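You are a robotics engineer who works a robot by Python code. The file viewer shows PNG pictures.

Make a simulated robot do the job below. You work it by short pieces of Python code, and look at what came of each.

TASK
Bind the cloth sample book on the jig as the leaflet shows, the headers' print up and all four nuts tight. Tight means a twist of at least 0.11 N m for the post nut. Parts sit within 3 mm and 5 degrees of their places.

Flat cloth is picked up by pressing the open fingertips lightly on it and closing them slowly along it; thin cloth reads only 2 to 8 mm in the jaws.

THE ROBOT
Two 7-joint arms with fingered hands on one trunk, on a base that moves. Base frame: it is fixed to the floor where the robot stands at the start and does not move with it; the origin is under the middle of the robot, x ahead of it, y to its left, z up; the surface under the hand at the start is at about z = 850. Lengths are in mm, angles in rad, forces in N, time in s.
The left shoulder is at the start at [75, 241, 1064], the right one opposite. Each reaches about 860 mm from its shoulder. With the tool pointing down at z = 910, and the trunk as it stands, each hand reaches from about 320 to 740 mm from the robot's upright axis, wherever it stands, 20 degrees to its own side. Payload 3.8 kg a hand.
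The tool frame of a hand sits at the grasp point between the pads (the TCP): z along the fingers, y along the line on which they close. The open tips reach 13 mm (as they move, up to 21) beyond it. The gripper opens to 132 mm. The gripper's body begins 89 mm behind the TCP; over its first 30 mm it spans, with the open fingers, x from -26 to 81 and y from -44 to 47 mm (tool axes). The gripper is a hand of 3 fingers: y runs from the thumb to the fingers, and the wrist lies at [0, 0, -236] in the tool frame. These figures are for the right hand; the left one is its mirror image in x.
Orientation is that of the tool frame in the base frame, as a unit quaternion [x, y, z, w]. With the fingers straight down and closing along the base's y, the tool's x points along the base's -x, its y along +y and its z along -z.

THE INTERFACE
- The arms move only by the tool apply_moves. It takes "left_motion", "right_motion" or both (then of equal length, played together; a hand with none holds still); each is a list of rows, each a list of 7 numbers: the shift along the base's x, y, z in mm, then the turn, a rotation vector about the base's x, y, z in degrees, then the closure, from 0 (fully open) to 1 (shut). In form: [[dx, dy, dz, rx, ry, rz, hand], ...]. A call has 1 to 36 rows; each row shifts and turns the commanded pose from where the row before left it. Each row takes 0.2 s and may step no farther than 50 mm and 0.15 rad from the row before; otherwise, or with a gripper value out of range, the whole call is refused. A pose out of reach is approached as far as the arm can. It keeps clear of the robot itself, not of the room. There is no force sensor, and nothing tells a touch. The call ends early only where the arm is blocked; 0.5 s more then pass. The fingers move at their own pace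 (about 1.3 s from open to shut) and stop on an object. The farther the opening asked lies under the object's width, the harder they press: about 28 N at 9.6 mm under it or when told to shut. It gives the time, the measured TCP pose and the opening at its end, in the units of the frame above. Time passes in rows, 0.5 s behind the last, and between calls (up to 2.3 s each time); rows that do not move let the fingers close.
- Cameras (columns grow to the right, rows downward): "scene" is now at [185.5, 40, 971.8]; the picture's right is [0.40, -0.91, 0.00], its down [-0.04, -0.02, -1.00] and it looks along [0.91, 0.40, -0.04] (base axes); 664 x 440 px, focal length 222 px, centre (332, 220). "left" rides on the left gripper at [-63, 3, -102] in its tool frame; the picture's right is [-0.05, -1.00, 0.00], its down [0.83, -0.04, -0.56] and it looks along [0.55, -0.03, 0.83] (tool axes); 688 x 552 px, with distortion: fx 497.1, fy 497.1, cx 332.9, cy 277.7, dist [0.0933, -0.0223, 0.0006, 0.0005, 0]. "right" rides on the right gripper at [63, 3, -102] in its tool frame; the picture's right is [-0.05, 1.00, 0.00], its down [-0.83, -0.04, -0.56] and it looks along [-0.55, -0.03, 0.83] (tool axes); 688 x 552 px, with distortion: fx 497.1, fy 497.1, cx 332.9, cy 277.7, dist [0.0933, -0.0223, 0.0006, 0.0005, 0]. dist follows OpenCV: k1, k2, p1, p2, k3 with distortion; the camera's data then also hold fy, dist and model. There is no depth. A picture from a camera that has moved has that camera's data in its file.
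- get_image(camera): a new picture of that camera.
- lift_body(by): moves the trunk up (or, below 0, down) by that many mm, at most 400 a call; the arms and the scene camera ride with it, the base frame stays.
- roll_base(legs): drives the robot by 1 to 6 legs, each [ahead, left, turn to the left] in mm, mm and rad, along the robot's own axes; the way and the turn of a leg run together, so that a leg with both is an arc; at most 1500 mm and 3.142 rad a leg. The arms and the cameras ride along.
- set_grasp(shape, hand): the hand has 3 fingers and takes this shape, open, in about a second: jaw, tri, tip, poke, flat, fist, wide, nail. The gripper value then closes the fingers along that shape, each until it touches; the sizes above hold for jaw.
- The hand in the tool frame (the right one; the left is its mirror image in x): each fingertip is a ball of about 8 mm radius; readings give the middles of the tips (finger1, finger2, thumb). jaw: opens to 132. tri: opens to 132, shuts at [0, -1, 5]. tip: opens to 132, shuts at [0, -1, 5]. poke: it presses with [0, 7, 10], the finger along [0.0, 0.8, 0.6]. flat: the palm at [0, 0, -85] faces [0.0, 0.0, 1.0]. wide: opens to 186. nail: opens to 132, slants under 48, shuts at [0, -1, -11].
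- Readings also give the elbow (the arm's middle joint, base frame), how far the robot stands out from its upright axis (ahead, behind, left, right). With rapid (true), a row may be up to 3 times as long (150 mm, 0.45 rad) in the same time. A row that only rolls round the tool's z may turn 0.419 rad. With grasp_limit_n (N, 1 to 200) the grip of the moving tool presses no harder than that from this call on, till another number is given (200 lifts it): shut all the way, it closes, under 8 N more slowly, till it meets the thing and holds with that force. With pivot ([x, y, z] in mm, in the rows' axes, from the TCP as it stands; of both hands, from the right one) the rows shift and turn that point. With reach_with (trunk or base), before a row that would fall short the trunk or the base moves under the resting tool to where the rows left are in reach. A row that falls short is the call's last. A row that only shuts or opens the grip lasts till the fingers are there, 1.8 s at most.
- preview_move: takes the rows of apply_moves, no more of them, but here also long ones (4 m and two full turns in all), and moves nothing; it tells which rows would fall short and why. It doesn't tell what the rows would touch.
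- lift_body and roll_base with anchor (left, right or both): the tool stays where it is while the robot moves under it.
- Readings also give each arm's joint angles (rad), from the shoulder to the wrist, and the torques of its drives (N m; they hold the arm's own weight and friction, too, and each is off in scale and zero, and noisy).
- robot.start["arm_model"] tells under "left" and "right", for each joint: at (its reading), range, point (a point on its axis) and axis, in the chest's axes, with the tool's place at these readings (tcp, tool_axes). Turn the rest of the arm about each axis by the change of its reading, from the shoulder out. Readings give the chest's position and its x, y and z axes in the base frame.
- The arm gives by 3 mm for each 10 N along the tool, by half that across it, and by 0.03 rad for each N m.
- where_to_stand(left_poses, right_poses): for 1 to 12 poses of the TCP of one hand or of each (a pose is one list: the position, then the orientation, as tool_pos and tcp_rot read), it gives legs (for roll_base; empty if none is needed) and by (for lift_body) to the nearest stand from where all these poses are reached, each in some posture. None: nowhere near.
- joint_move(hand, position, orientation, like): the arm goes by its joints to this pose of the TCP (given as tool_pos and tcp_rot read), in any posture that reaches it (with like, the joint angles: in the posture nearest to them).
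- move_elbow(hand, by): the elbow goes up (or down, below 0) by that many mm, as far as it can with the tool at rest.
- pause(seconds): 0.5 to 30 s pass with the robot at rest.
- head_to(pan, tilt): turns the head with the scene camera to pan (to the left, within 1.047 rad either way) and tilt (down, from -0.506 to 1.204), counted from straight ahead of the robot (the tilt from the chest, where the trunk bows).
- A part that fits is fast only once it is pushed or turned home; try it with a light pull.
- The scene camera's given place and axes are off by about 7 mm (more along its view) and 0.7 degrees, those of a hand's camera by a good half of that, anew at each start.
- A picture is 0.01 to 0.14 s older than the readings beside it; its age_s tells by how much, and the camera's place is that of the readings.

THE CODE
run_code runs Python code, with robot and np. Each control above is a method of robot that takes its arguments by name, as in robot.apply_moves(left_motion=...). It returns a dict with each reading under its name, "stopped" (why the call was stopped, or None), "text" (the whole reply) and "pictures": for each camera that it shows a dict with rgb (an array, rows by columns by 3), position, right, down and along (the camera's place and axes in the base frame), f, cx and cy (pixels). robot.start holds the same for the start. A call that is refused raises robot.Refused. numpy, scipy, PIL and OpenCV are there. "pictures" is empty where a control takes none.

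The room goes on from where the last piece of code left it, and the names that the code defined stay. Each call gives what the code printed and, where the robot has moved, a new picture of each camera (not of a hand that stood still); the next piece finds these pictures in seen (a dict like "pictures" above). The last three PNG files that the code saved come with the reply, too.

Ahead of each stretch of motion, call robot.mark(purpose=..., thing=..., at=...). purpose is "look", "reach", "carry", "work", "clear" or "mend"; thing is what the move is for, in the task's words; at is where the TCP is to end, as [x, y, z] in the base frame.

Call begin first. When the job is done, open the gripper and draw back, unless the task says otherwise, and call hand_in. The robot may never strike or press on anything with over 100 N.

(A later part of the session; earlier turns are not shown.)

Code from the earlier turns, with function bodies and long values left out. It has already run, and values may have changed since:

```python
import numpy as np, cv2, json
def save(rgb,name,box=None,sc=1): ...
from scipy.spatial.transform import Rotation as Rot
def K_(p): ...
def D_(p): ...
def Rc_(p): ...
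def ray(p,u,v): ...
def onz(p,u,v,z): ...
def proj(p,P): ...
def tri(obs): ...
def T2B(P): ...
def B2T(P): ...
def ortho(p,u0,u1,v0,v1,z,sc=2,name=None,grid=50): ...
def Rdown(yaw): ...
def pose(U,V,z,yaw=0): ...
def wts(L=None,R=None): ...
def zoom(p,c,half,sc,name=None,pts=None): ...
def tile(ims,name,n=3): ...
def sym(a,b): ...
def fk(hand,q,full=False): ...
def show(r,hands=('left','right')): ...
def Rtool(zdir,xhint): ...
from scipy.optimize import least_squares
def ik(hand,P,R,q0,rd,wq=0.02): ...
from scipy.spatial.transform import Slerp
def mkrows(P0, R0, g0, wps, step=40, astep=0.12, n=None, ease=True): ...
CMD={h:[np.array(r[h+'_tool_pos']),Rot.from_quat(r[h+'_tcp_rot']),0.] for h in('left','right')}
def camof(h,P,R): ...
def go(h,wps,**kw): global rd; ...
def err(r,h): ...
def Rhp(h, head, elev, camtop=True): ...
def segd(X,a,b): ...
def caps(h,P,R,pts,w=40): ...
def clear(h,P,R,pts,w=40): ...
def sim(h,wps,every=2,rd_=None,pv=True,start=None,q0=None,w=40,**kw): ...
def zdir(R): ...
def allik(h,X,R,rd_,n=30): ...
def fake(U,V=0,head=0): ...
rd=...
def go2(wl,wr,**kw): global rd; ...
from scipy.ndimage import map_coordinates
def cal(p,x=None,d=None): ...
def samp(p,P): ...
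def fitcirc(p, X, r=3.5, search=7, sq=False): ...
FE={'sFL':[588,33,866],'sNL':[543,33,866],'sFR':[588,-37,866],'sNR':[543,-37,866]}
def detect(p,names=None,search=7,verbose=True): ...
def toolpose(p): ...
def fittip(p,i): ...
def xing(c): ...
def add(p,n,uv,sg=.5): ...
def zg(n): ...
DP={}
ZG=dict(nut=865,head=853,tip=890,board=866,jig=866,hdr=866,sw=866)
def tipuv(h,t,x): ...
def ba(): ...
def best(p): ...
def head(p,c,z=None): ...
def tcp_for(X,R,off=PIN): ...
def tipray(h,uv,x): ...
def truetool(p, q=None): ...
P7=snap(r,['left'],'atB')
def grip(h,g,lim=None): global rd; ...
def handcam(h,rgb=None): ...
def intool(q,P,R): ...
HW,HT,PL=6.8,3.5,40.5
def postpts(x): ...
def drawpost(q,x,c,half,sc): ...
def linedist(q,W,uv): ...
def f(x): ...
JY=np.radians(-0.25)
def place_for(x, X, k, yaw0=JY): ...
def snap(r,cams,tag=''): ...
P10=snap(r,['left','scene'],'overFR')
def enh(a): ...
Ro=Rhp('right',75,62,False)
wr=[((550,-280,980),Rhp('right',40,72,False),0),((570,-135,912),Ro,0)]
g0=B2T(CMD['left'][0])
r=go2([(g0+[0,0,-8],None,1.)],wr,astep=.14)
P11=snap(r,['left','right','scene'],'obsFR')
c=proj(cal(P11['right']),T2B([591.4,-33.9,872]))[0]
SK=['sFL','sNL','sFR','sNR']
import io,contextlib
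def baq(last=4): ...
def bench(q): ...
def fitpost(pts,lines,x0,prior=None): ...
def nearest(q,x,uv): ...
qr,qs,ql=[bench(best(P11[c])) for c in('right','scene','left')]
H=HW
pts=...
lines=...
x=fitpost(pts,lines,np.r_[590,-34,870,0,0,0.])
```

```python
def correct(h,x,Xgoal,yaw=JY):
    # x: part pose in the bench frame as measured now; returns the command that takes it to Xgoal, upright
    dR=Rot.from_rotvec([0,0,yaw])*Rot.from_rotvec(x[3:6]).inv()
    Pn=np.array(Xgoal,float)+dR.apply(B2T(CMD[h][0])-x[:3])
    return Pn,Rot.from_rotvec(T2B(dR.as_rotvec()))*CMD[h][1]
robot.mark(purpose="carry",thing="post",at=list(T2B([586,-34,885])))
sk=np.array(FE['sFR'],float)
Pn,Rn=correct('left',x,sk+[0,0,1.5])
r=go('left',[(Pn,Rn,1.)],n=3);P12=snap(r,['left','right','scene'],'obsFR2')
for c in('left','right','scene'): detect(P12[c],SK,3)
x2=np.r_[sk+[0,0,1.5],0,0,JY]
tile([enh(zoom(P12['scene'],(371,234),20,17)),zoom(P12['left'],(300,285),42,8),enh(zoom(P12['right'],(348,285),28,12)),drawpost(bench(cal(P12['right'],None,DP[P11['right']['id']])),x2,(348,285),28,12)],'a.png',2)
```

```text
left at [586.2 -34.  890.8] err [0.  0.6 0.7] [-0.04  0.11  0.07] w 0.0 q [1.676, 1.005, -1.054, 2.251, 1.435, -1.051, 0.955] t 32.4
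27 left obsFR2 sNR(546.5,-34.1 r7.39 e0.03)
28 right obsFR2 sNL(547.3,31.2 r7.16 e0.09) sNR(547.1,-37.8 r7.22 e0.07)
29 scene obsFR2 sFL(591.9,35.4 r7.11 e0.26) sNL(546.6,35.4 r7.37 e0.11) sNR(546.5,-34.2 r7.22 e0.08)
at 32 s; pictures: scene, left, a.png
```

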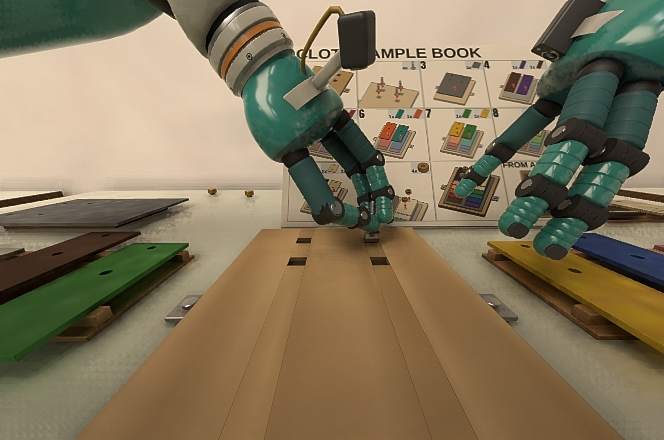

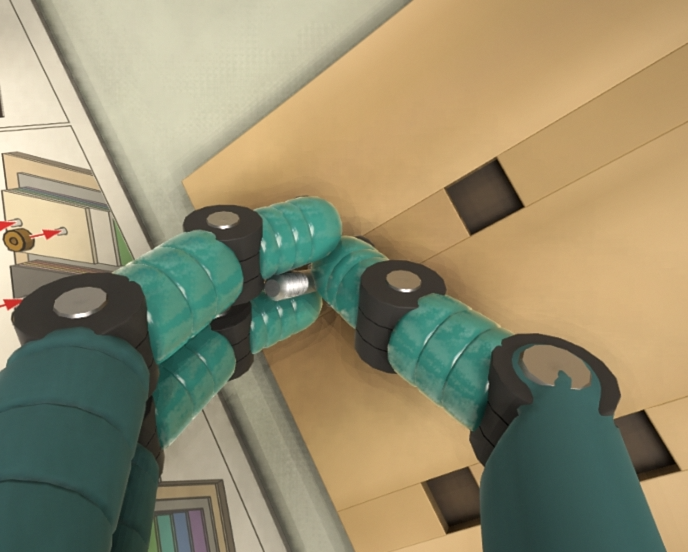

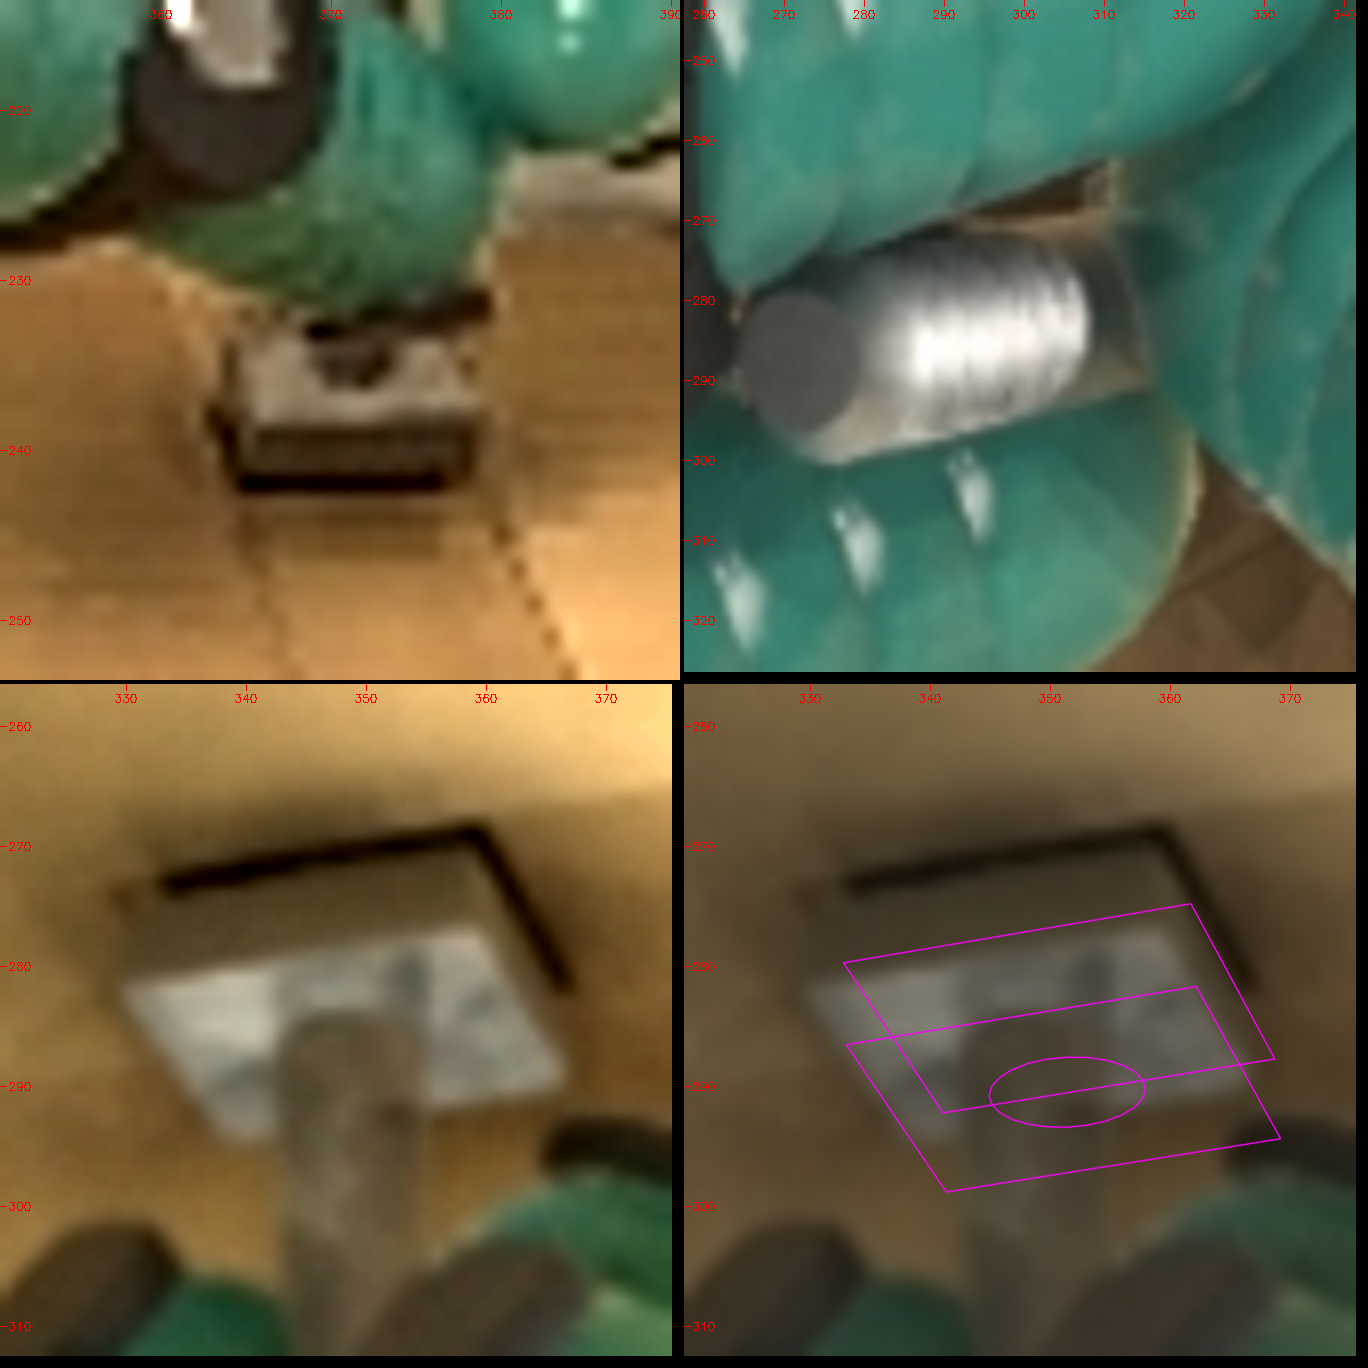

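```python
add(P12['right'],'sFR',xing([(328.2,273.3),(359.6,267.8),(367.3,281.7),(337.3,286.9)]),.4)
baq(3)
qr,qs,ql=[bench(best(P12[c])) for c in('right','scene','left')]
pts=[(qr,[H,-H,HT],(329.7,281.7),.4),(qr,[-H,-H,HT],(359.8,276.8),.4),(qr,[-H,H,HT],(366.8,289.8),.4),(qr,[H,H,HT],(338,294.7),.4),(qr,[-H,-H,0],(359,269.7),.6),
(qs,[-H,H,HT],(365.3,238.3),.4),(qs,[-H,-H,HT],(378.4,238.0),.4),(qs,[-H,H,0],(365.3,241.3),.4),(qs,[H,-H,HT],(376.3,232.8),.6),(ql,[0,0,PL],(271.8,287.7),.7)]
lines=[(qr,uv) for uv in[(342.3,290),(343.5,305),(354.8,290),(355.7,302)]]+[(ql,uv) for uv in[(276,300.2),(315,291),(295,271.3),(309,269.5)]]
x=fitpost(pts,lines,x2);print((x[:3]-FE['sFR']).round(2),np.degrees(x[3:]).round(1))
```

```text
27 left obsFR2 1 rms 0.0 d [-0.27 -0.12  0.06  0.   -0.01 -0.  ]
28 right obsFR2 3 rms 0.06 d [ 0.49  0.75  0.22 -0.03  0.02  0.02]
29 scene obsFR2 3 rms 0.04 d [ 0.1  -0.05 -0.06 -0.01  0.01 -0.  ]
scene [-6.28 -2.79 -9.61 -0.44 -0.18  0.16]
left [ 2.52 -4.2  -0.65 -0.06  0.26  0.27]
right [-1.62  0.22  0.26 -0.14  0.47 -0.05]
{'nut': 863.38, 'head': 852.14, 'tip': 889.47, 'board': 866.0, 'jig': 863.14, 'hdr': 864.44, 'sw': 864.56} {'sFL': [592.04, 35.21], 'sNL': [547.01, 35.34], 'sFR': [591.85, -34.64], 'sNR': [546.86, -34.49]}
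res [ 1.1  0.4 -1.   0.1 -1.7  0.4  0.5 -0.5 -0.2  0.5  0.3 -0.3  1.4  0.7
 -0.1  0.2  0.5  0.8  0.1 -0.4 -0.2 -1.6 -1.4 -1.1 -0.  -1.1 -0.3 -0.2]
[ 0.02 -0.5   1.17] [ 0.2 -0.6 -1.1]
at 32 s; pictures: none, as the robot has not moved
```

```python
sk=np.array(FE['sFR'],float)
Pn,Rn=correct('left',x,sk+[0,0,1.0])
r=go('left',[(Pn,Rn,1.),(Pn+[0,0,-2.8],Rn,1.,1.5)],ease=False);P13=snap(r,['left','right','scene'],'inFR')
tile([enh(zoom(P13['scene'],(371,234),20,17)),zoom(P13['left'],(300,285),42,8),enh(zoom(P13['right'],(348,285),28,12))],'a.png',2)
```

```text
left at [586.3 -33.3 885.9] err [-0.1  0.8 -1.3] [-0.23 -0.07  0.26] w 0.0 q [1.663, 1.005, -1.056, 2.255, 1.417, -1.044, 0.977] t 33.3
at 33 s; pictures: scene, left, a.png
```

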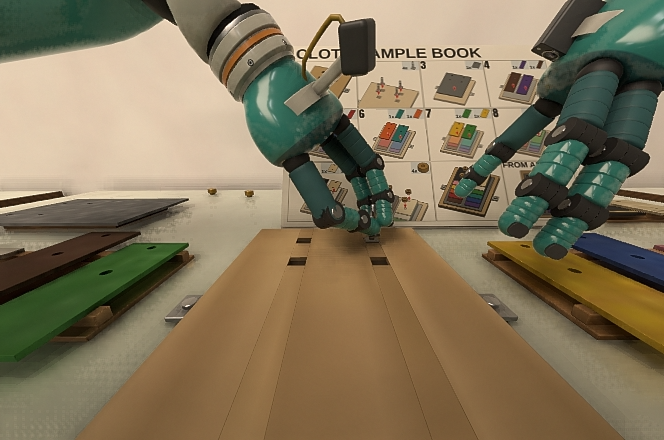

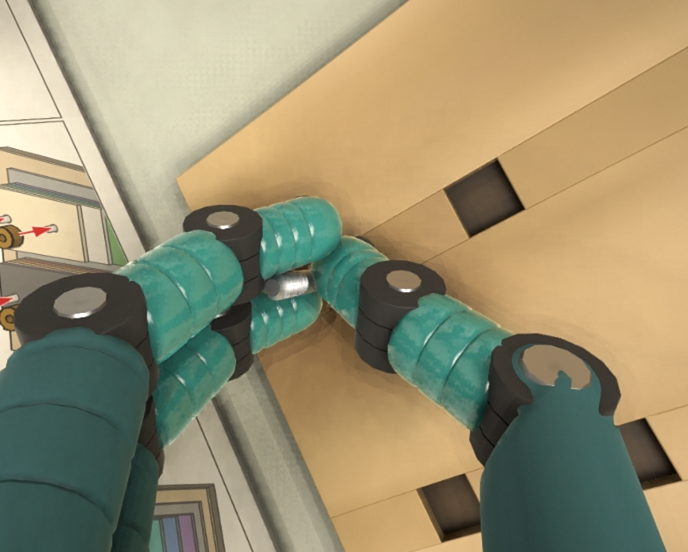

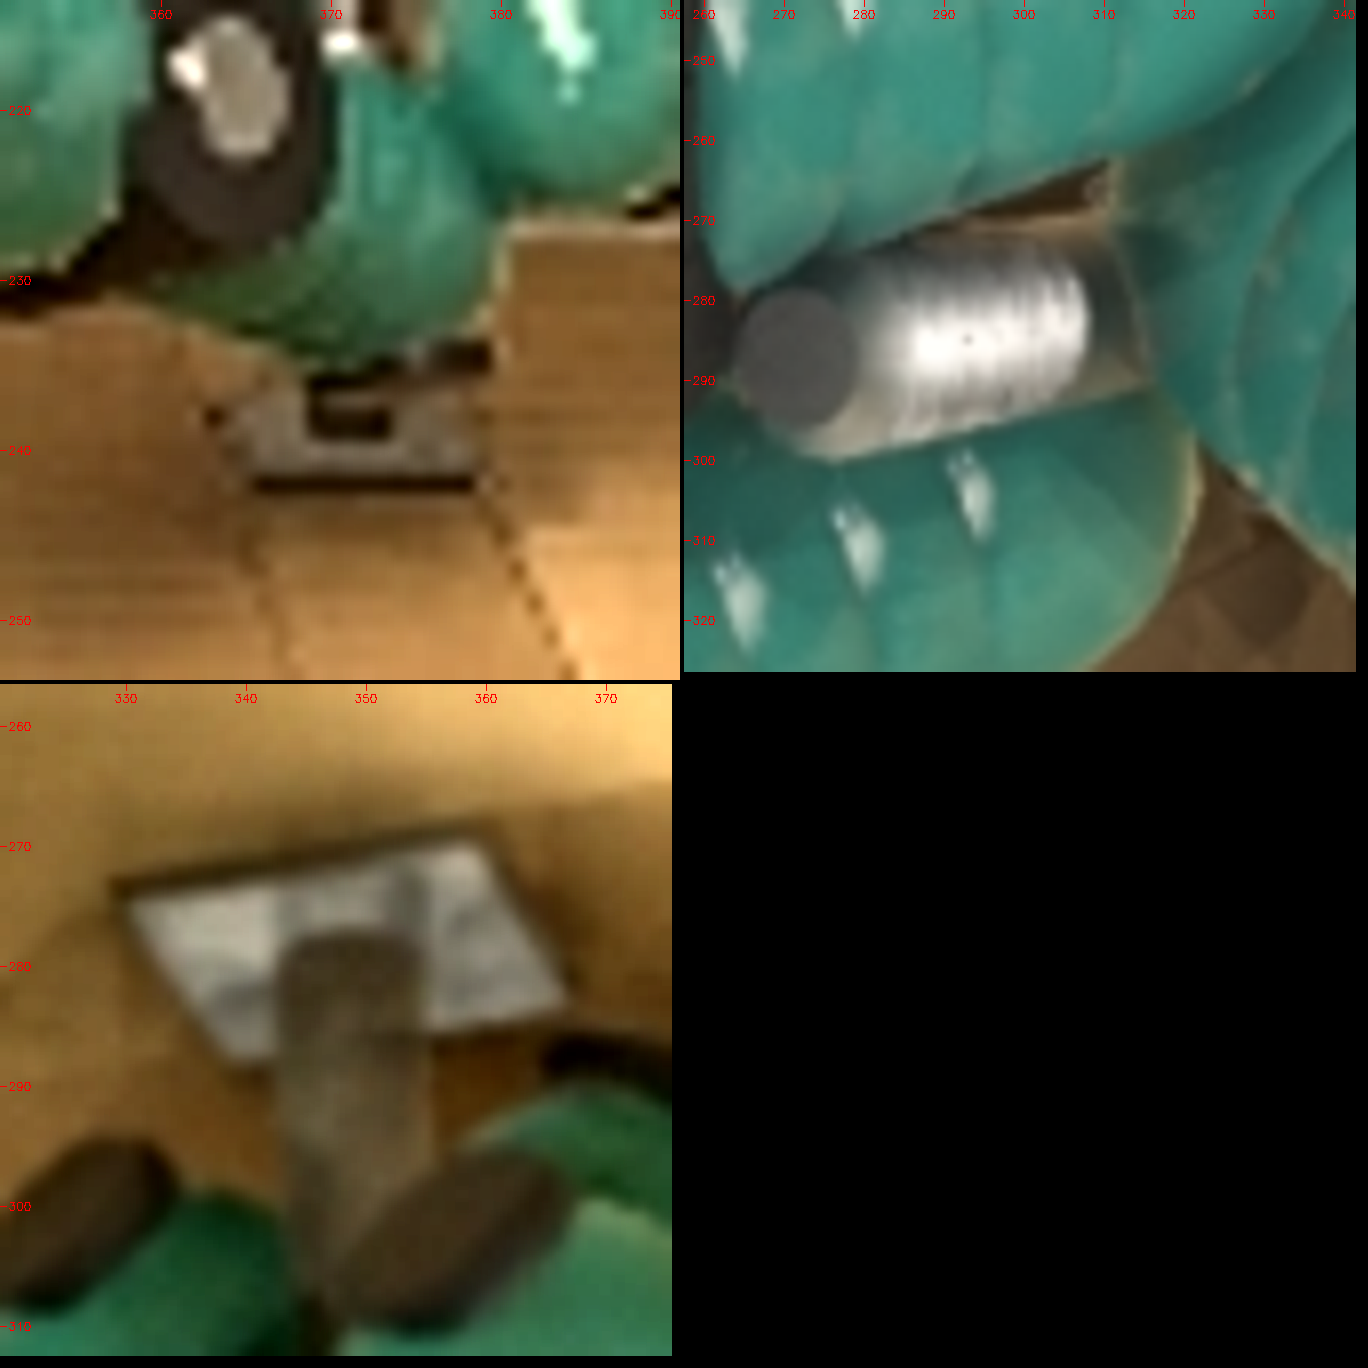

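```python
robot.mark(purpose="work",thing="post",at=list(CMD['left'][0]+[0,0,-2]))
g0=B2T(CMD['left'][0])
r=go('left',[(g0+[0,0,-2.0],None,1.,1.5)],ease=False);P14=snap(r,['left','right','scene'],'inFR')
print(r['left_joint torques'],P13['left']['rd']['left_joint torques'],P12['left']['rd']['left_joint torques'])
tile([zoom(P14['right'],(400,335),112,3),zoom(P14['left'],(300,285),42,8),enh(zoom(P14['right'],(348,285),28,12))],'a.png',2)
```

```text
left at [586.7 -34.9 885.7] err [ 0.3 -0.8  0.5] [-0.23 -0.07  0.26] w 0.0 q [1.66, 1.005, -1.058, 2.255, 1.414, -1.042, 0.976] t 34.0
[12.38, 3.29, 4.37, 0.25, -0.15, 0.64, -0.01] [12.96, 3.31, 4.7, 0.27, -0.13, 0.75, 0.02] [13.23, 3.47, 4.68, 0.01, -0.08, 0.65, 0.0]
at 34 s; pictures: scene, a.png
```

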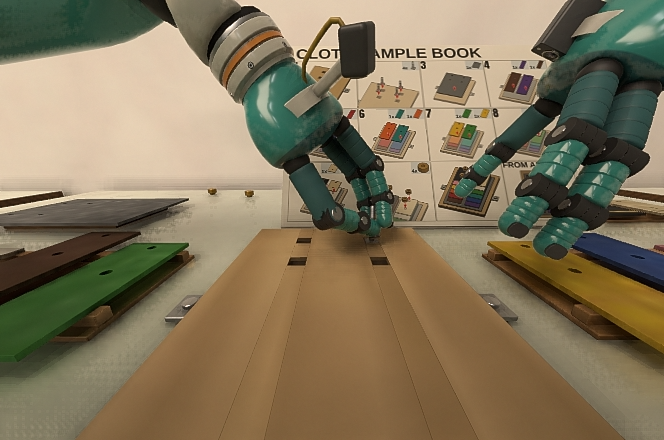

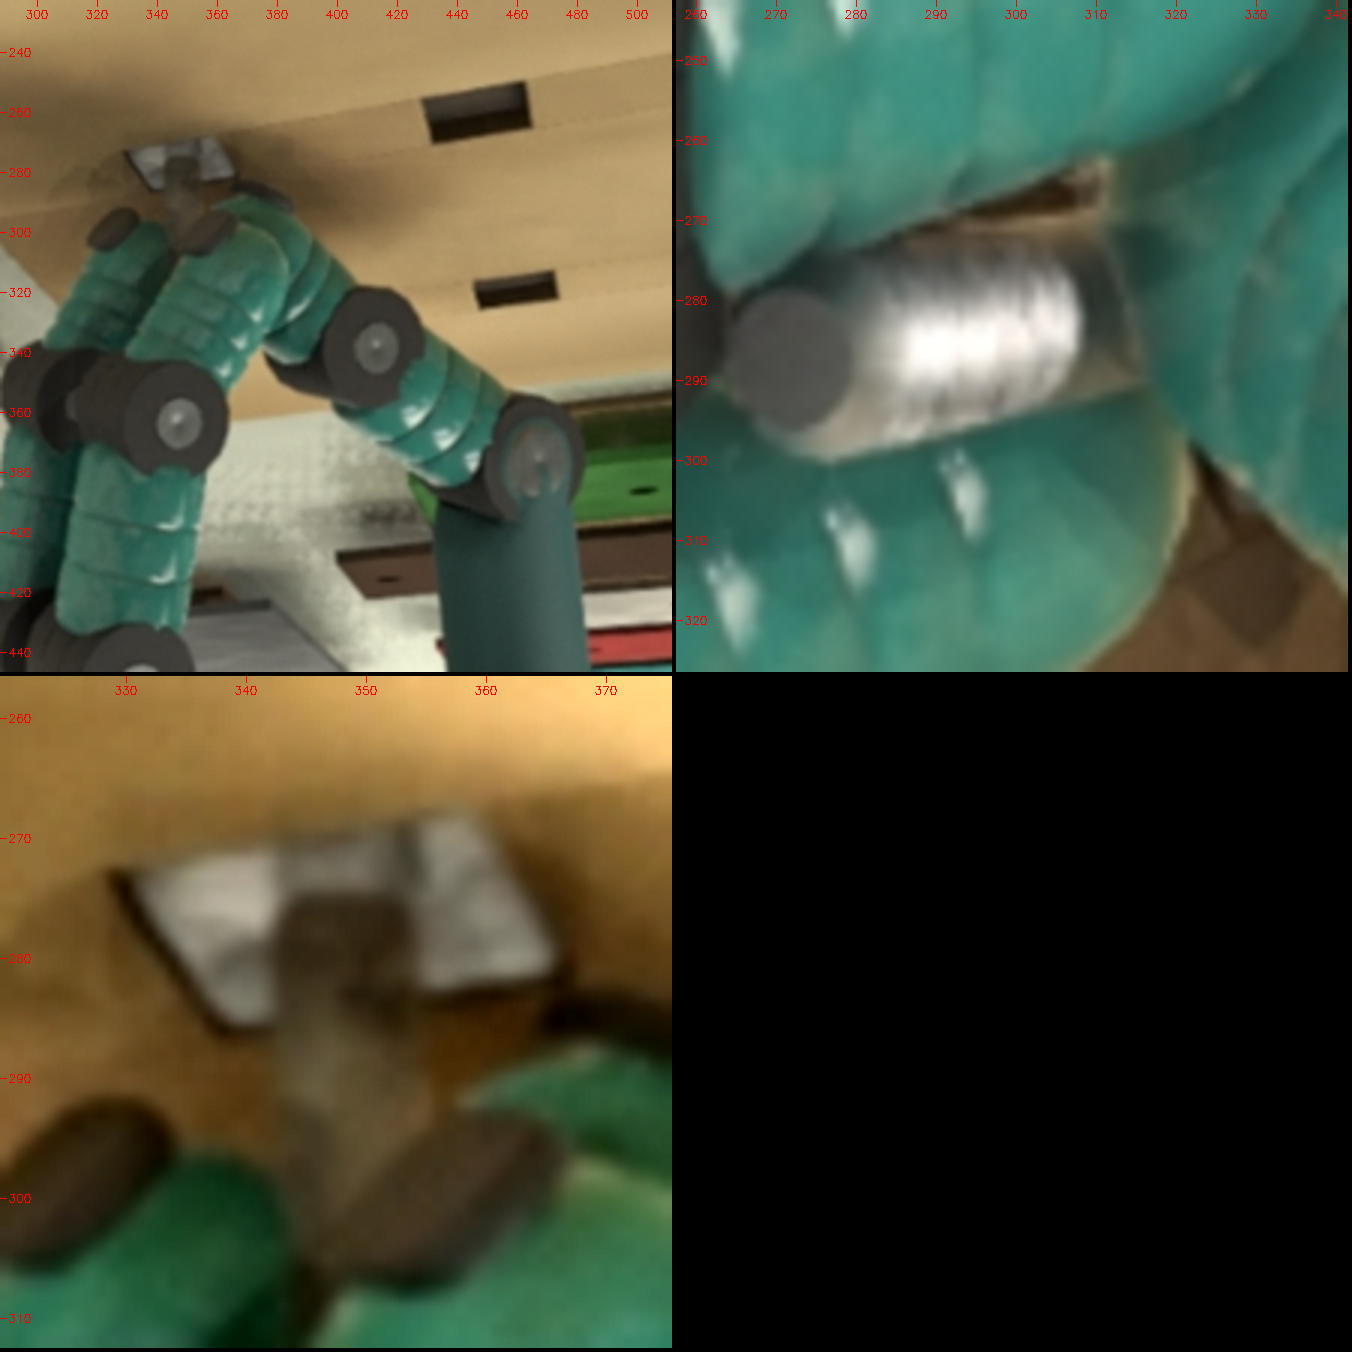

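```python
robot.mark(purpose="clear",thing="post",at=list(CMD['left'][0]+[0,0,45]))
def raw(h,rows,**kw):
    # rows in bench axes: [dU,dV,dz,rU,rV,rz,g]
    global rd
    rr=[list(map(float,np.r_[T2B(w[:3]),T2B(w[3:6]),w[6]])) for w in rows]
    r=robot.apply_moves(**{h+'_motion':rr},**kw)
    if r['stopped'] or 'short' in r['text']: print('!!',r['text'].split('\n')[-3:],r['stopped'])
    for w in rr: CMD[h]=[CMD[h][0]+w[:3],Rot.from_rotvec(np.radians(w[3:6]))*CMD[h][1],w[6]]
    rd=r;err(r,h);return r
r=raw('left',[[0,0,0,0,0,0,.9],[0,0,2,0,0,0,.87],[0,0,6,0,0,0,.86],[0,0,12,0,0,0,.85],[0,0,14,0,0,0,.85],[0,0,11,0,0,0,.85]])
P15=snap(r,['left','right','scene'],'relFR')
zoom(P15['right'],(380,335),112,4,'a.png');
```

```text
left at [586.9 -33.6 930.7] err [0.5 0.4 0.5] [-0.23 -0.07  0.26] w 19.9 q [1.742, 1.019, -0.991, 2.248, 1.531, -1.1, 0.986] t 36.3
at 36 s; pictures: scene, left, a.png
```

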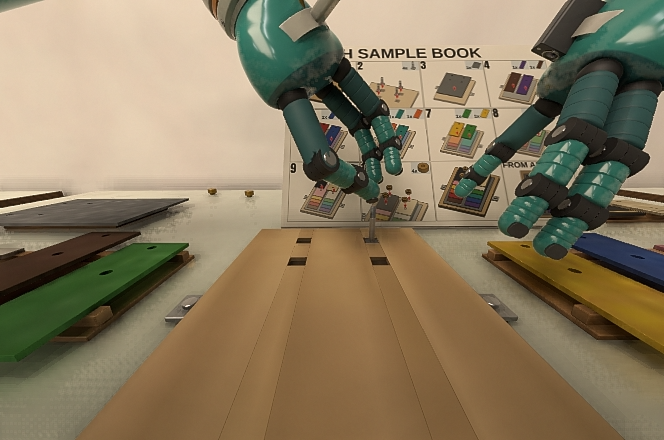

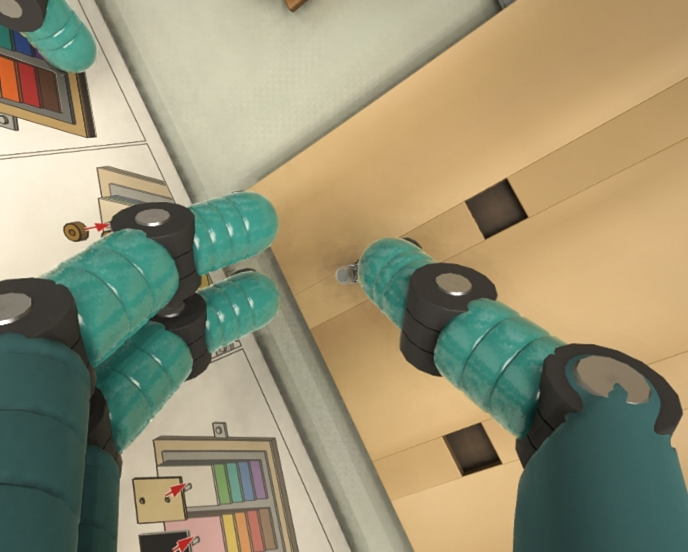

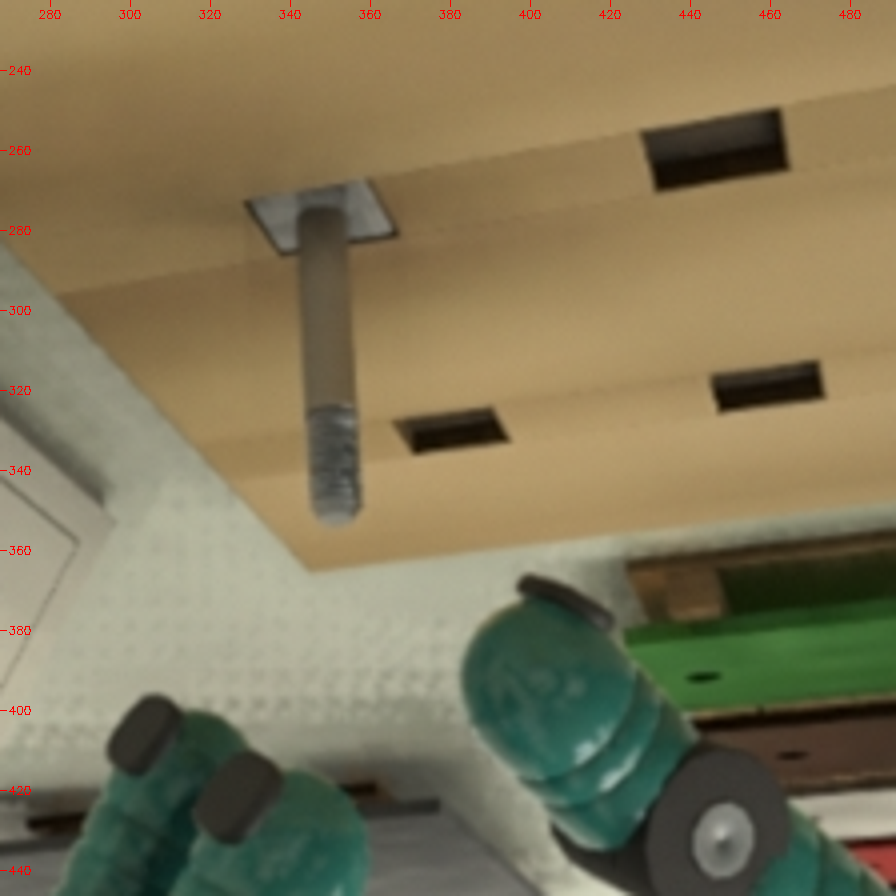

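```python
RA=Rhp('left',-62,22);gA=tcp_for([947.8,-28.3,875],RA)
robot.mark(purpose="reach",thing="post behind the leaflet",at=list(T2B(gA)))
R0=CMD['left'][1];sl=Slerp([0,1],Rot.concatenate([R0,RA]))
wl=[((595,40,950),sl(.15),.8),((660,150,960),sl(.5),.5),((780,175,955),sl(.85),.2)]
_=sim('left',wl,3,w=100,pv=False)
r=go('left',wl)
r=robot.set_grasp(shape='jaw',hand='left');rd=r;CMD['left'][2]=0.
wl=[(gA-130*zdir(RA)+[0,5,0],RA,.7),(gA-30*zdir(RA),RA,.84,30)]
_=sim('left',wl+[(gA,RA,.84)],2,w=25)
```

```text
0 [586. -34. 930.] [ 1.74  1.02 -0.99  2.24  1.54 -1.1   0.98] 0.0 0.0 elb [ 555.  401. 1068.] wr [ 571.  107. 1119.] [(54, 'tip-leaf'), (64, 'fing-table')]
3 [600.  58. 952.] [ 1.52  1.4  -0.81  2.32  1.8  -0.93  0.82] 0.0 0.0 elb [ 468.  497. 1083.] wr [ 575.  221. 1122.] [(50, 'tip-leaf'), (60, 'fing-leaf')]
6 [660. 150. 960.] [ 1.21  1.65 -0.66  2.12  2.25 -0.75  0.46] 0.0 0.0 elb [ 392.  538. 1101.] wr [ 612.  336. 1098.] [(59, 'tip-leaf'), (70, 'tip-leaf')]
9 [759. 174. 957.] [ 1.22  1.48 -0.69  1.81  2.33 -0.71  0.51] 0.0 0.0 elb [ 424.  524. 1060.] wr [ 680.  369. 1064.] [(68, 'tip-leaf'), (99, 'fing-table')]
10 [780. 175. 955.] [ 1.24  1.44 -0.71  1.75  2.32 -0.71  0.53] 0.0 0.0 elb [ 435.  518. 1052.] wr [ 695.  370. 1057.] [(66, 'tip-leaf'), (96, 'fing-leaf')]
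left at [778.2 172.9 953.7] err [-1.8 -2.1 -1.3] [-0.17  0.09 -0.16] w 103.1 q [1.23, 1.429, -0.705, 1.756, 2.311, -0.703, 0.539] t 38.9
0 [780. 175. 955.] [ 1.23  1.43 -0.7   1.75  2.31 -0.71  0.54] 0.0 0.0 elb [ 435.  518. 1051.] wr [ 695.  370. 1057.] [(86, 'tip-leaf'), (100, 'fing-table')]
2 [834. 139. 944.] [ 1.37  1.25 -0.81  1.58  2.22 -0.69  0.62] 0.0 0.0 elb [ 482.  482. 1029.] wr [ 742.  334. 1040.] [(84, 'fing-leaf'), (87, 'fing-table')]
4 [887.  91. 927.] [ 1.47  1.06 -0.89  1.39  2.15 -0.63  0.68] 0.0 0.0 elb [ 525.  433. 1010.] wr [ 785.  285. 1016.] [(66, 'fing-table'), (76, 'wrist-table')]
6 [913.  44. 908.] [ 1.54  0.9  -0.94  1.23  2.11 -0.6   0.67] 0.0 0.0 elb [552. 388. 998.] wr [810. 238. 996.] [(47, 'fing-table'), (56, 'wrist-table')]
8 [938.  -8. 884.] [ 1.59  0.71 -0.95  1.02  2.1  -0.6   0.6 ] 0.0 0.0 elb [573. 330. 986.] wr [835. 185. 973.] [(23, 'fing-table'), (33, 'wrist-table')]
9 [947. -25. 876.] [ 1.61  0.64 -0.94  0.92  2.11 -0.61  0.55] 0.0 0.0 elb [579. 306. 983.] wr [844. 169. 965.] [(15, 'fing-table'), (25, 'wrist-table')]
every row is in reach
left fingertips at the last pose, as now bent (base frame): [[931.0, 405.0, 886.0], [924.0, 411.0, 864.0], [834.0, 292.0, 875.0]]
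at 40 s; pictures: scene, left
```

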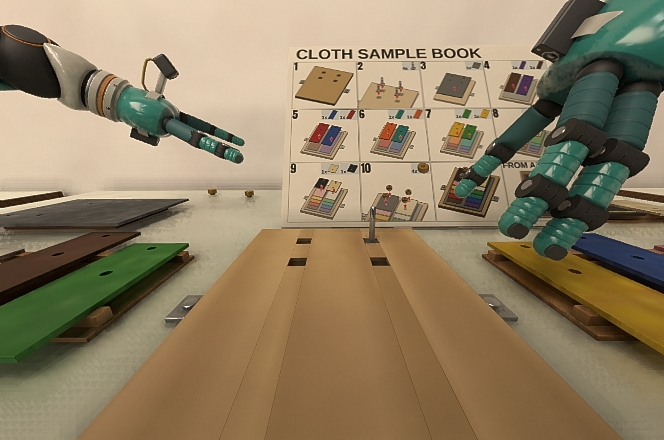

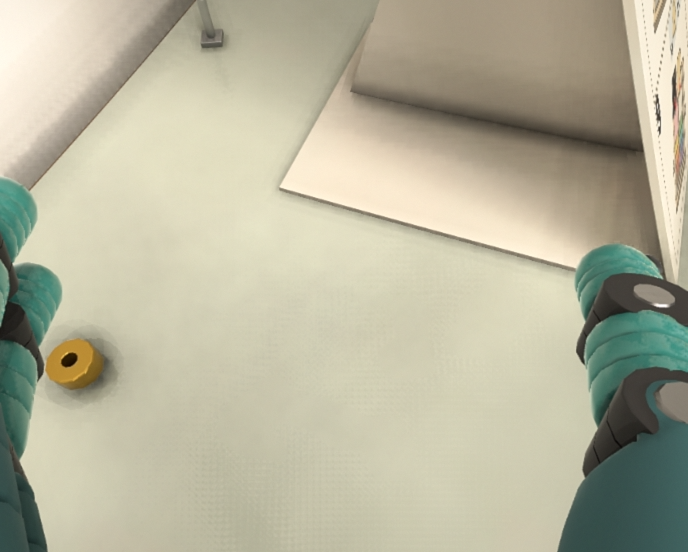

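```python
r=go('left',wl);print(r['left_fingertips']);P16=snap(r,['left'],'nearA')
zoom(P16['left'],(320,270),(150,130),4,'a.png');
```

```text
left at [9.346e+02 2.000e-01 8.886e+02] err [1.2 0.4 0.9] [ 0.14 -0.33  0.12] w 24.0 q [1.59, 0.749, -0.96, 1.066, 2.1, -0.592, 0.625] t 42.0
[[-11.6, 17.9, 5.3], [11.5, 18.4, 4.8], [0.0, -22.3, 3.5]]
at 42 s; pictures: scene, left, a.png
```

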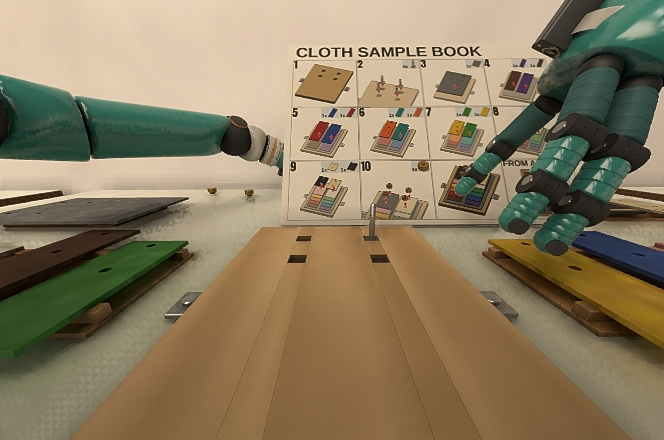

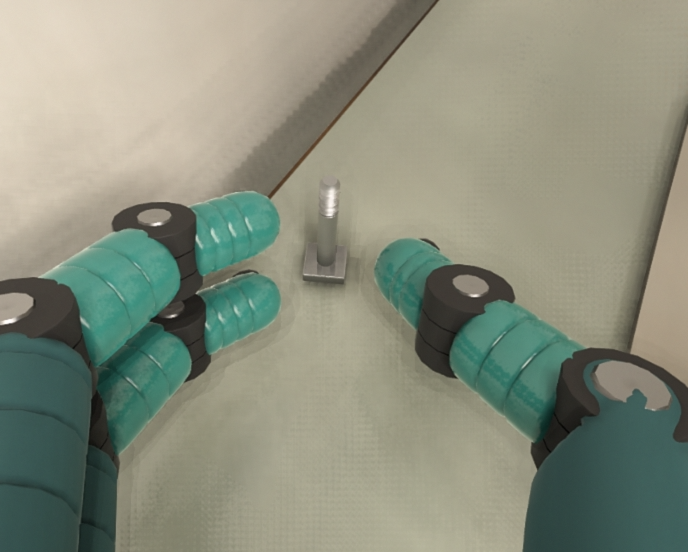

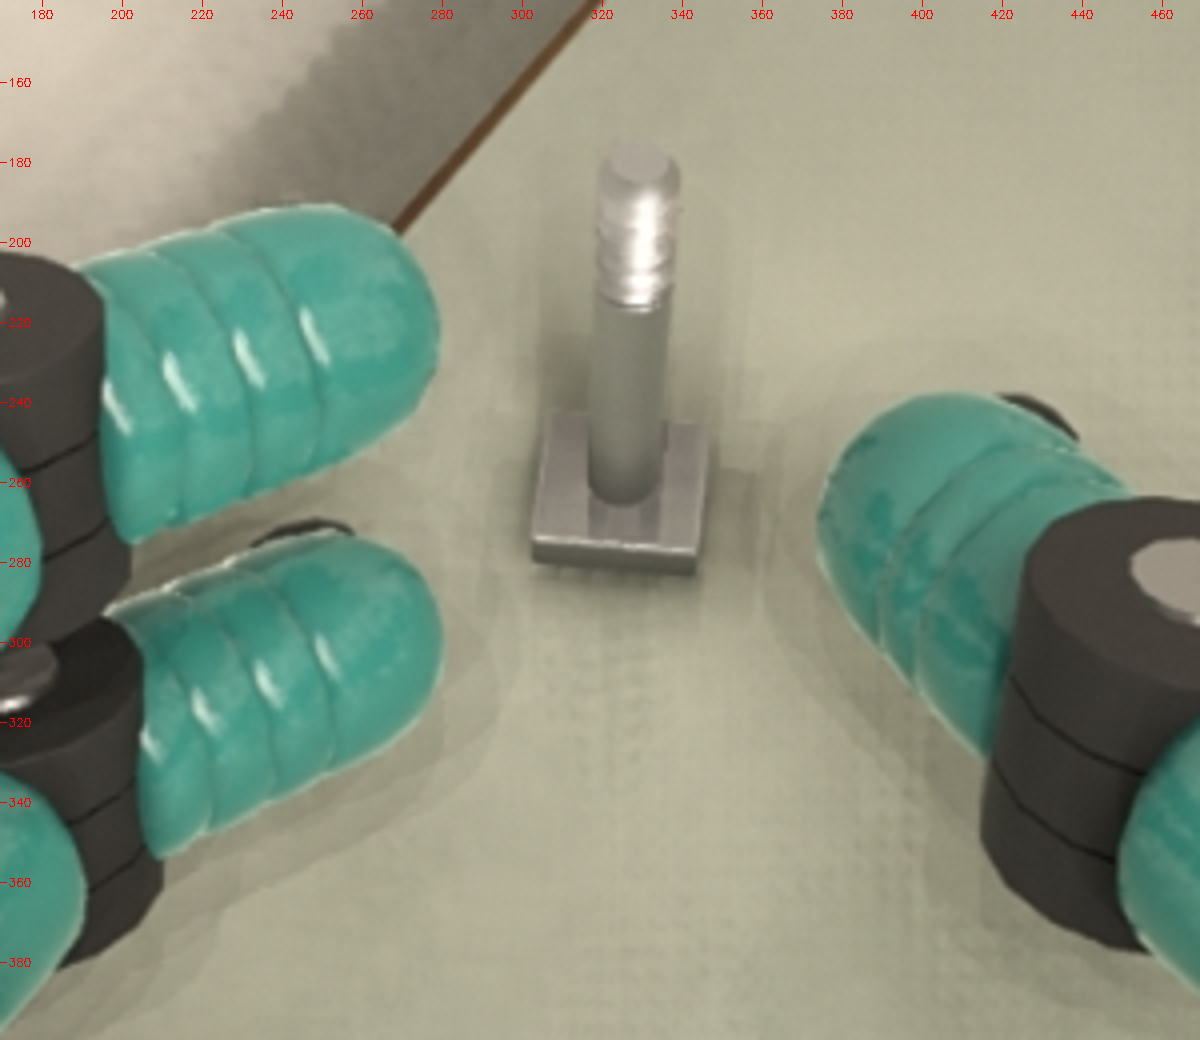

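```python
def fitball(p,c,r,a0,a1):
    im=p['rgb'].astype(float);T=(im[...,1]-im[...,0])/(im.sum(-1)+20);q=cal(p);c=np.array(c,float)
    for it in range(2):
        pts=[]
        for a in np.radians(np.linspace(a0,a1,50)):
            tt=np.arange(r-6,r+6,.2);u=c[0]+tt*np.cos(a);v=c[1]+tt*np.sin(a)
            g=map_coordinates(T,[v,u],order=1);hi=np.median(g[:12]);lo=np.median(g[-12:])
            if hi-lo<.05: continue
            k=np.where(g>(hi+lo)/2)[0].max();pts.append(ray(q,u[k],v[k]))
        pts=np.array(pts);f=lambda x:np.arccos(np.clip(pts@ray(q,x[0],x[1]),-1,1))*497-x[2]
        o=least_squares(f,[c[0],c[1],r],loss='cauchy',f_scale=.4);c=o.x[:2];r=o.x[2]
    return c,r,np.median(abs(f(o.x)))
for c in('left','right','scene'): detect(P15[c],['sFL','sNL','sNR'],3)
baq(3)
L=[fitball(P15['left'],(245,223),33,-70,60),fitball(P15['left'],(249,298),29,-60,60),fitball(P15['left'],(392,271),33,150,280)]
Rr=[fitball(P15['right'],(337,437),22,-60,40),None,fitball(P15['right'],(405,393),22,130,240)]
print(L,Rr,sep='\n')
Pt,Rt=truetool(P15['left'])
for i in(0,2):
    X,e=tri([(best(P15['left']),*L[i][0]),(best(P15['right']),*Rr[i][0])]);print(i,Rt.inv().apply(X-Pt).round(2),e,'rad',L[i][1]/497*np.linalg.norm(X-best(P15['left'])['position']),Rr[i][1]/497*np.linalg.norm(X-best(P15['right'])['position']))
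print(P15['left']['rd']['left_fingertips'])
hc=handcam('left')
for p,cs in((P15['left'],[(245,223),(249,298),(392,271)]),(P16['left'],[(246,223),(251,300),(408,271)]),(P7['left'],[(261,226),(264.5,303),(376,273)])):
    for c,r0,ar in zip(cs,(33,29,33),((-70,60),(-60,60),(150,280))):
        c,r_,e=fitball(p,c,r0,*ar);print(c.round(1),round(r_,1),round(e,2),[(hc['position']+ray(hc,*c)*R_/np.sin(r_/497)).round(1) for R_ in(7.75,8)])
```

```text
36 left relFR sFL(592.3,35.0 r7.49 e0.03) sNR(546.9,-35.2 r7.47 e0.03)
37 right relFR sFL(591.8,32.5 r7.14 e0.07) sNL(547.3,32.5 r7.19 e0.10) sNR(547.1,-36.9 r7.24 e0.08)
38 scene relFR sFL(592.4,35.2 r7.12 e0.25) sNL(547.1,35.2 r7.38 e0.07) sNR(547.0,-34.6 r7.24 e0.08)
36 left relFR 2 rms 0.04 d [ 0.41  0.38  0.66 -0.    0.01  0.01]
37 right relFR 3 rms 0.06 d [ 0.32  0.71 -0.06 -0.01  0.    0.03]
38 scene relFR 3 rms 0.04 d [-0.05  0.02 -0.04 -0.01 -0.   -0.  ]
scene [-6.08 -2.99 -9.71 -0.48 -0.22  0.17]
left [ 2.5  -4.21 -0.54 -0.06  0.27  0.26]
right [-1.63  0.55  0.02 -0.11  0.46 -0.05]
{'nut': 863.5, 'head': 852.17, 'tip': 889.49, 'board': 866.0, 'jig': 863.14, 'hdr': 864.62, 'sw': 864.81} {'sFL': [592.14, 35.18], 'sNL': [547.1, 35.28], 'sFR': [591.97, -34.74], 'sNR': [546.94, -34.62]}
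[(array([245.84306809, 222.67496729]), np.float64(30.03656700555661), np.float64(0.18536589606532772)), (array([250.4146461 , 299.36140405]), np.float64(27.026354857350594), np.float64(0.1734192101492109)), (array([388.27190045, 266.19786615]), np.float64(27.22693704767428), np.float64(0.31612971053958994))]
[(array([327.43827428, 437.17864205]), np.float64(29.89125759619982), np.float64(0.33011764633438645)), None, (array([400.23449498, 392.97331122]), np.float64(15.537575508805144), np.float64(0.12492746094253171))]
0 [-9.51 20.14  7.42] [array([-8.4,  2.1]), array([ 4.8, -3.3])] rad 7.460627862629896 11.488867935541439
2 [  0.12 -16.95   6.25] [array([-2.2,  0.9]), array([ 1.3, -0.5])] rad 6.9557325417428455 6.671265472918155
[[-11.7, 17.6, 5.1], [12.4, 17.3, 5.3], [-1.2, -19.4, 3.7]]
[245.8 222.7] 30.0 0.19 [array([-7.7, 18.9, 12.2]), array([-5.7, 19.5, 15.8])]
[250.4 299.4] 27.0 0.17 [array([17.3, 18.9, 13.5]), array([20. , 19.5, 17.2])]
[388.3 266.2] 27.2 0.32 [array([  7.5, -19.6,  18.5]), array([  9.9, -20.2,  22.4])]
[247.9 222.1] 29.8 0.16 [array([-7.3, 18.5, 13.2]), array([-5.4, 19.1, 16.8])]
[251.2 300.4] 27.7 0.09 [array([15.5, 18.3, 10.6]), array([18.1, 18.8, 14.2])]
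[407.2 270.5] 31.3 0.18 [array([ -1.9, -21.5,   1.9]), array([  0.2, -22.2,   5.2])]
[261.6 225.2] 30.1 0.17 [array([-7.2, 15. , 12.1]), array([-5.3, 15.4, 15.7])]
[265.2 303.2] 26.6 0.15 [array([19.5, 15. , 15. ]), array([22.3, 15.5, 18.7])]
[374.8 272.3] 30.7 0.15 [array([  0.7, -14. ,   4.5]), array([  2.9, -14.5,   7.9])]
at 42 s; pictures: none, as the robot has not moved
```

```python
p=P16['left'];cA16=[(306.2,242.2),(346.6,245.2),(343.7,276.9),(302.6,274.3)]
add(p,'headA',xing(cA16),.4);add(p,'tipA',(329.1,179.8),.4);baq(3)
print(head(p,cA16),FE['headA'],FE['tipA'])
Pt,Rt=truetool(p);off=B2T(Pt-CMD['left'][0]);print('off',off,np.degrees(B2T((Rt*CMD['left'][1].inv()).as_rotvec())))
RA=Rhp('left',-62,13)
XA=(np.array(FE['headA'],float)+FE['tipA'])/2;XA[2]=ZG['tip']-15.5
gA=tcp_for(XA,RA,np.array([0,-1.0,4.5]))-off*.8
wl=[(gA-12*zdir(RA)+[0,0,1],RA,.85,12),(gA,RA,.88,8)]
_=sim('left',wl,2,w=16,pv=False)
r=go('left',wl,astep=.08);print(r['left_fingertips']);P17=snap(r,['left'],'atA')
zoom(P17['left'],(320,275),(110,110),5,'a.png');
```

```text
37 right relFR 3 rms 0.06 d [ 0.3   0.68 -0.06 -0.01  0.    0.03]
38 scene relFR 3 rms 0.04 d [-0.05  0.02 -0.04 -0.01 -0.   -0.  ]
39 left nearA 2 rms 0.07 d [ 0.31 -0.49  0.14  0.03  0.    0.01]
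scene [-6.06 -2.94 -9.64 -0.49 -0.23  0.16]
left [ 2.58 -4.25 -0.42 -0.08  0.23  0.25]
right [-1.7   0.51  0.12 -0.12  0.47 -0.06]
{'nut': 863.49, 'head': 852.14, 'tip': 889.33, 'board': 866.0, 'jig': 863.06, 'hdr': 864.54, 'sw': 864.71} {'sFL': [592.18, 35.19], 'sNL': [547.14, 35.29], 'sFR': [592.02, -34.72], 'sNR': [547.0, -34.61]}
(array([948.04, -27.94, 852.14]), np.float64(25.2), array([14.03, 13.36, 13.64, 13.53])) [np.float64(947.9963084352343), np.float64(-27.891450456788526), np.float64(852.140750644552)] [np.float64(947.923006645486), np.float64(-27.929660512998606), np.float64(889.3259938938206)]
off [1.01554583 1.56402929 0.72138667] [ 0.28878692 -0.25245852  0.05881543]
0 [933.  -0. 888.] [ 1.59  0.75 -0.96  1.07  2.1  -0.59  0.63] 0.0 0.0 elb [571. 342. 987.] wr [831. 193. 976.] [(27, 'fing-table'), (37, 'wrist-table')]
2 [939. -11. 880.] [ 1.5   0.66 -0.83  1.    2.17 -0.58  0.43] 0.0 0.0 elb [565. 325. 956.] wr [832. 190. 942.] [(14, 'fing-table'), (15, 'wrist-table')]
4 [945. -23. 875.] [ 1.49  0.59 -0.77  0.92  2.2  -0.6   0.33] 0.0 0.0 elb [566. 307. 946.] wr [837. 181. 928.] [(5, 'wrist-table'), (8, 'fing-table')]
5 [946. -25. 874.] [ 1.5   0.58 -0.77  0.91  2.2  -0.6   0.32] 0.0 0.0 elb [567. 304. 946.] wr [838. 179. 927.] [(4, 'wrist-table'), (7, 'fing-table')]
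left at [946.5 -23.8 874.3] err [0.6 1.  0. ] [0.06 0.04 0.13] w 15.9 q [1.499, 0.579, -0.763, 0.904, 2.194, -0.606, 0.326] t 43.4
[[-12.6, 16.6, 4.9], [12.3, 16.4, 6.2], [0.2, -17.6, 4.0]]
at 43 s; pictures: scene, left, a.png
```

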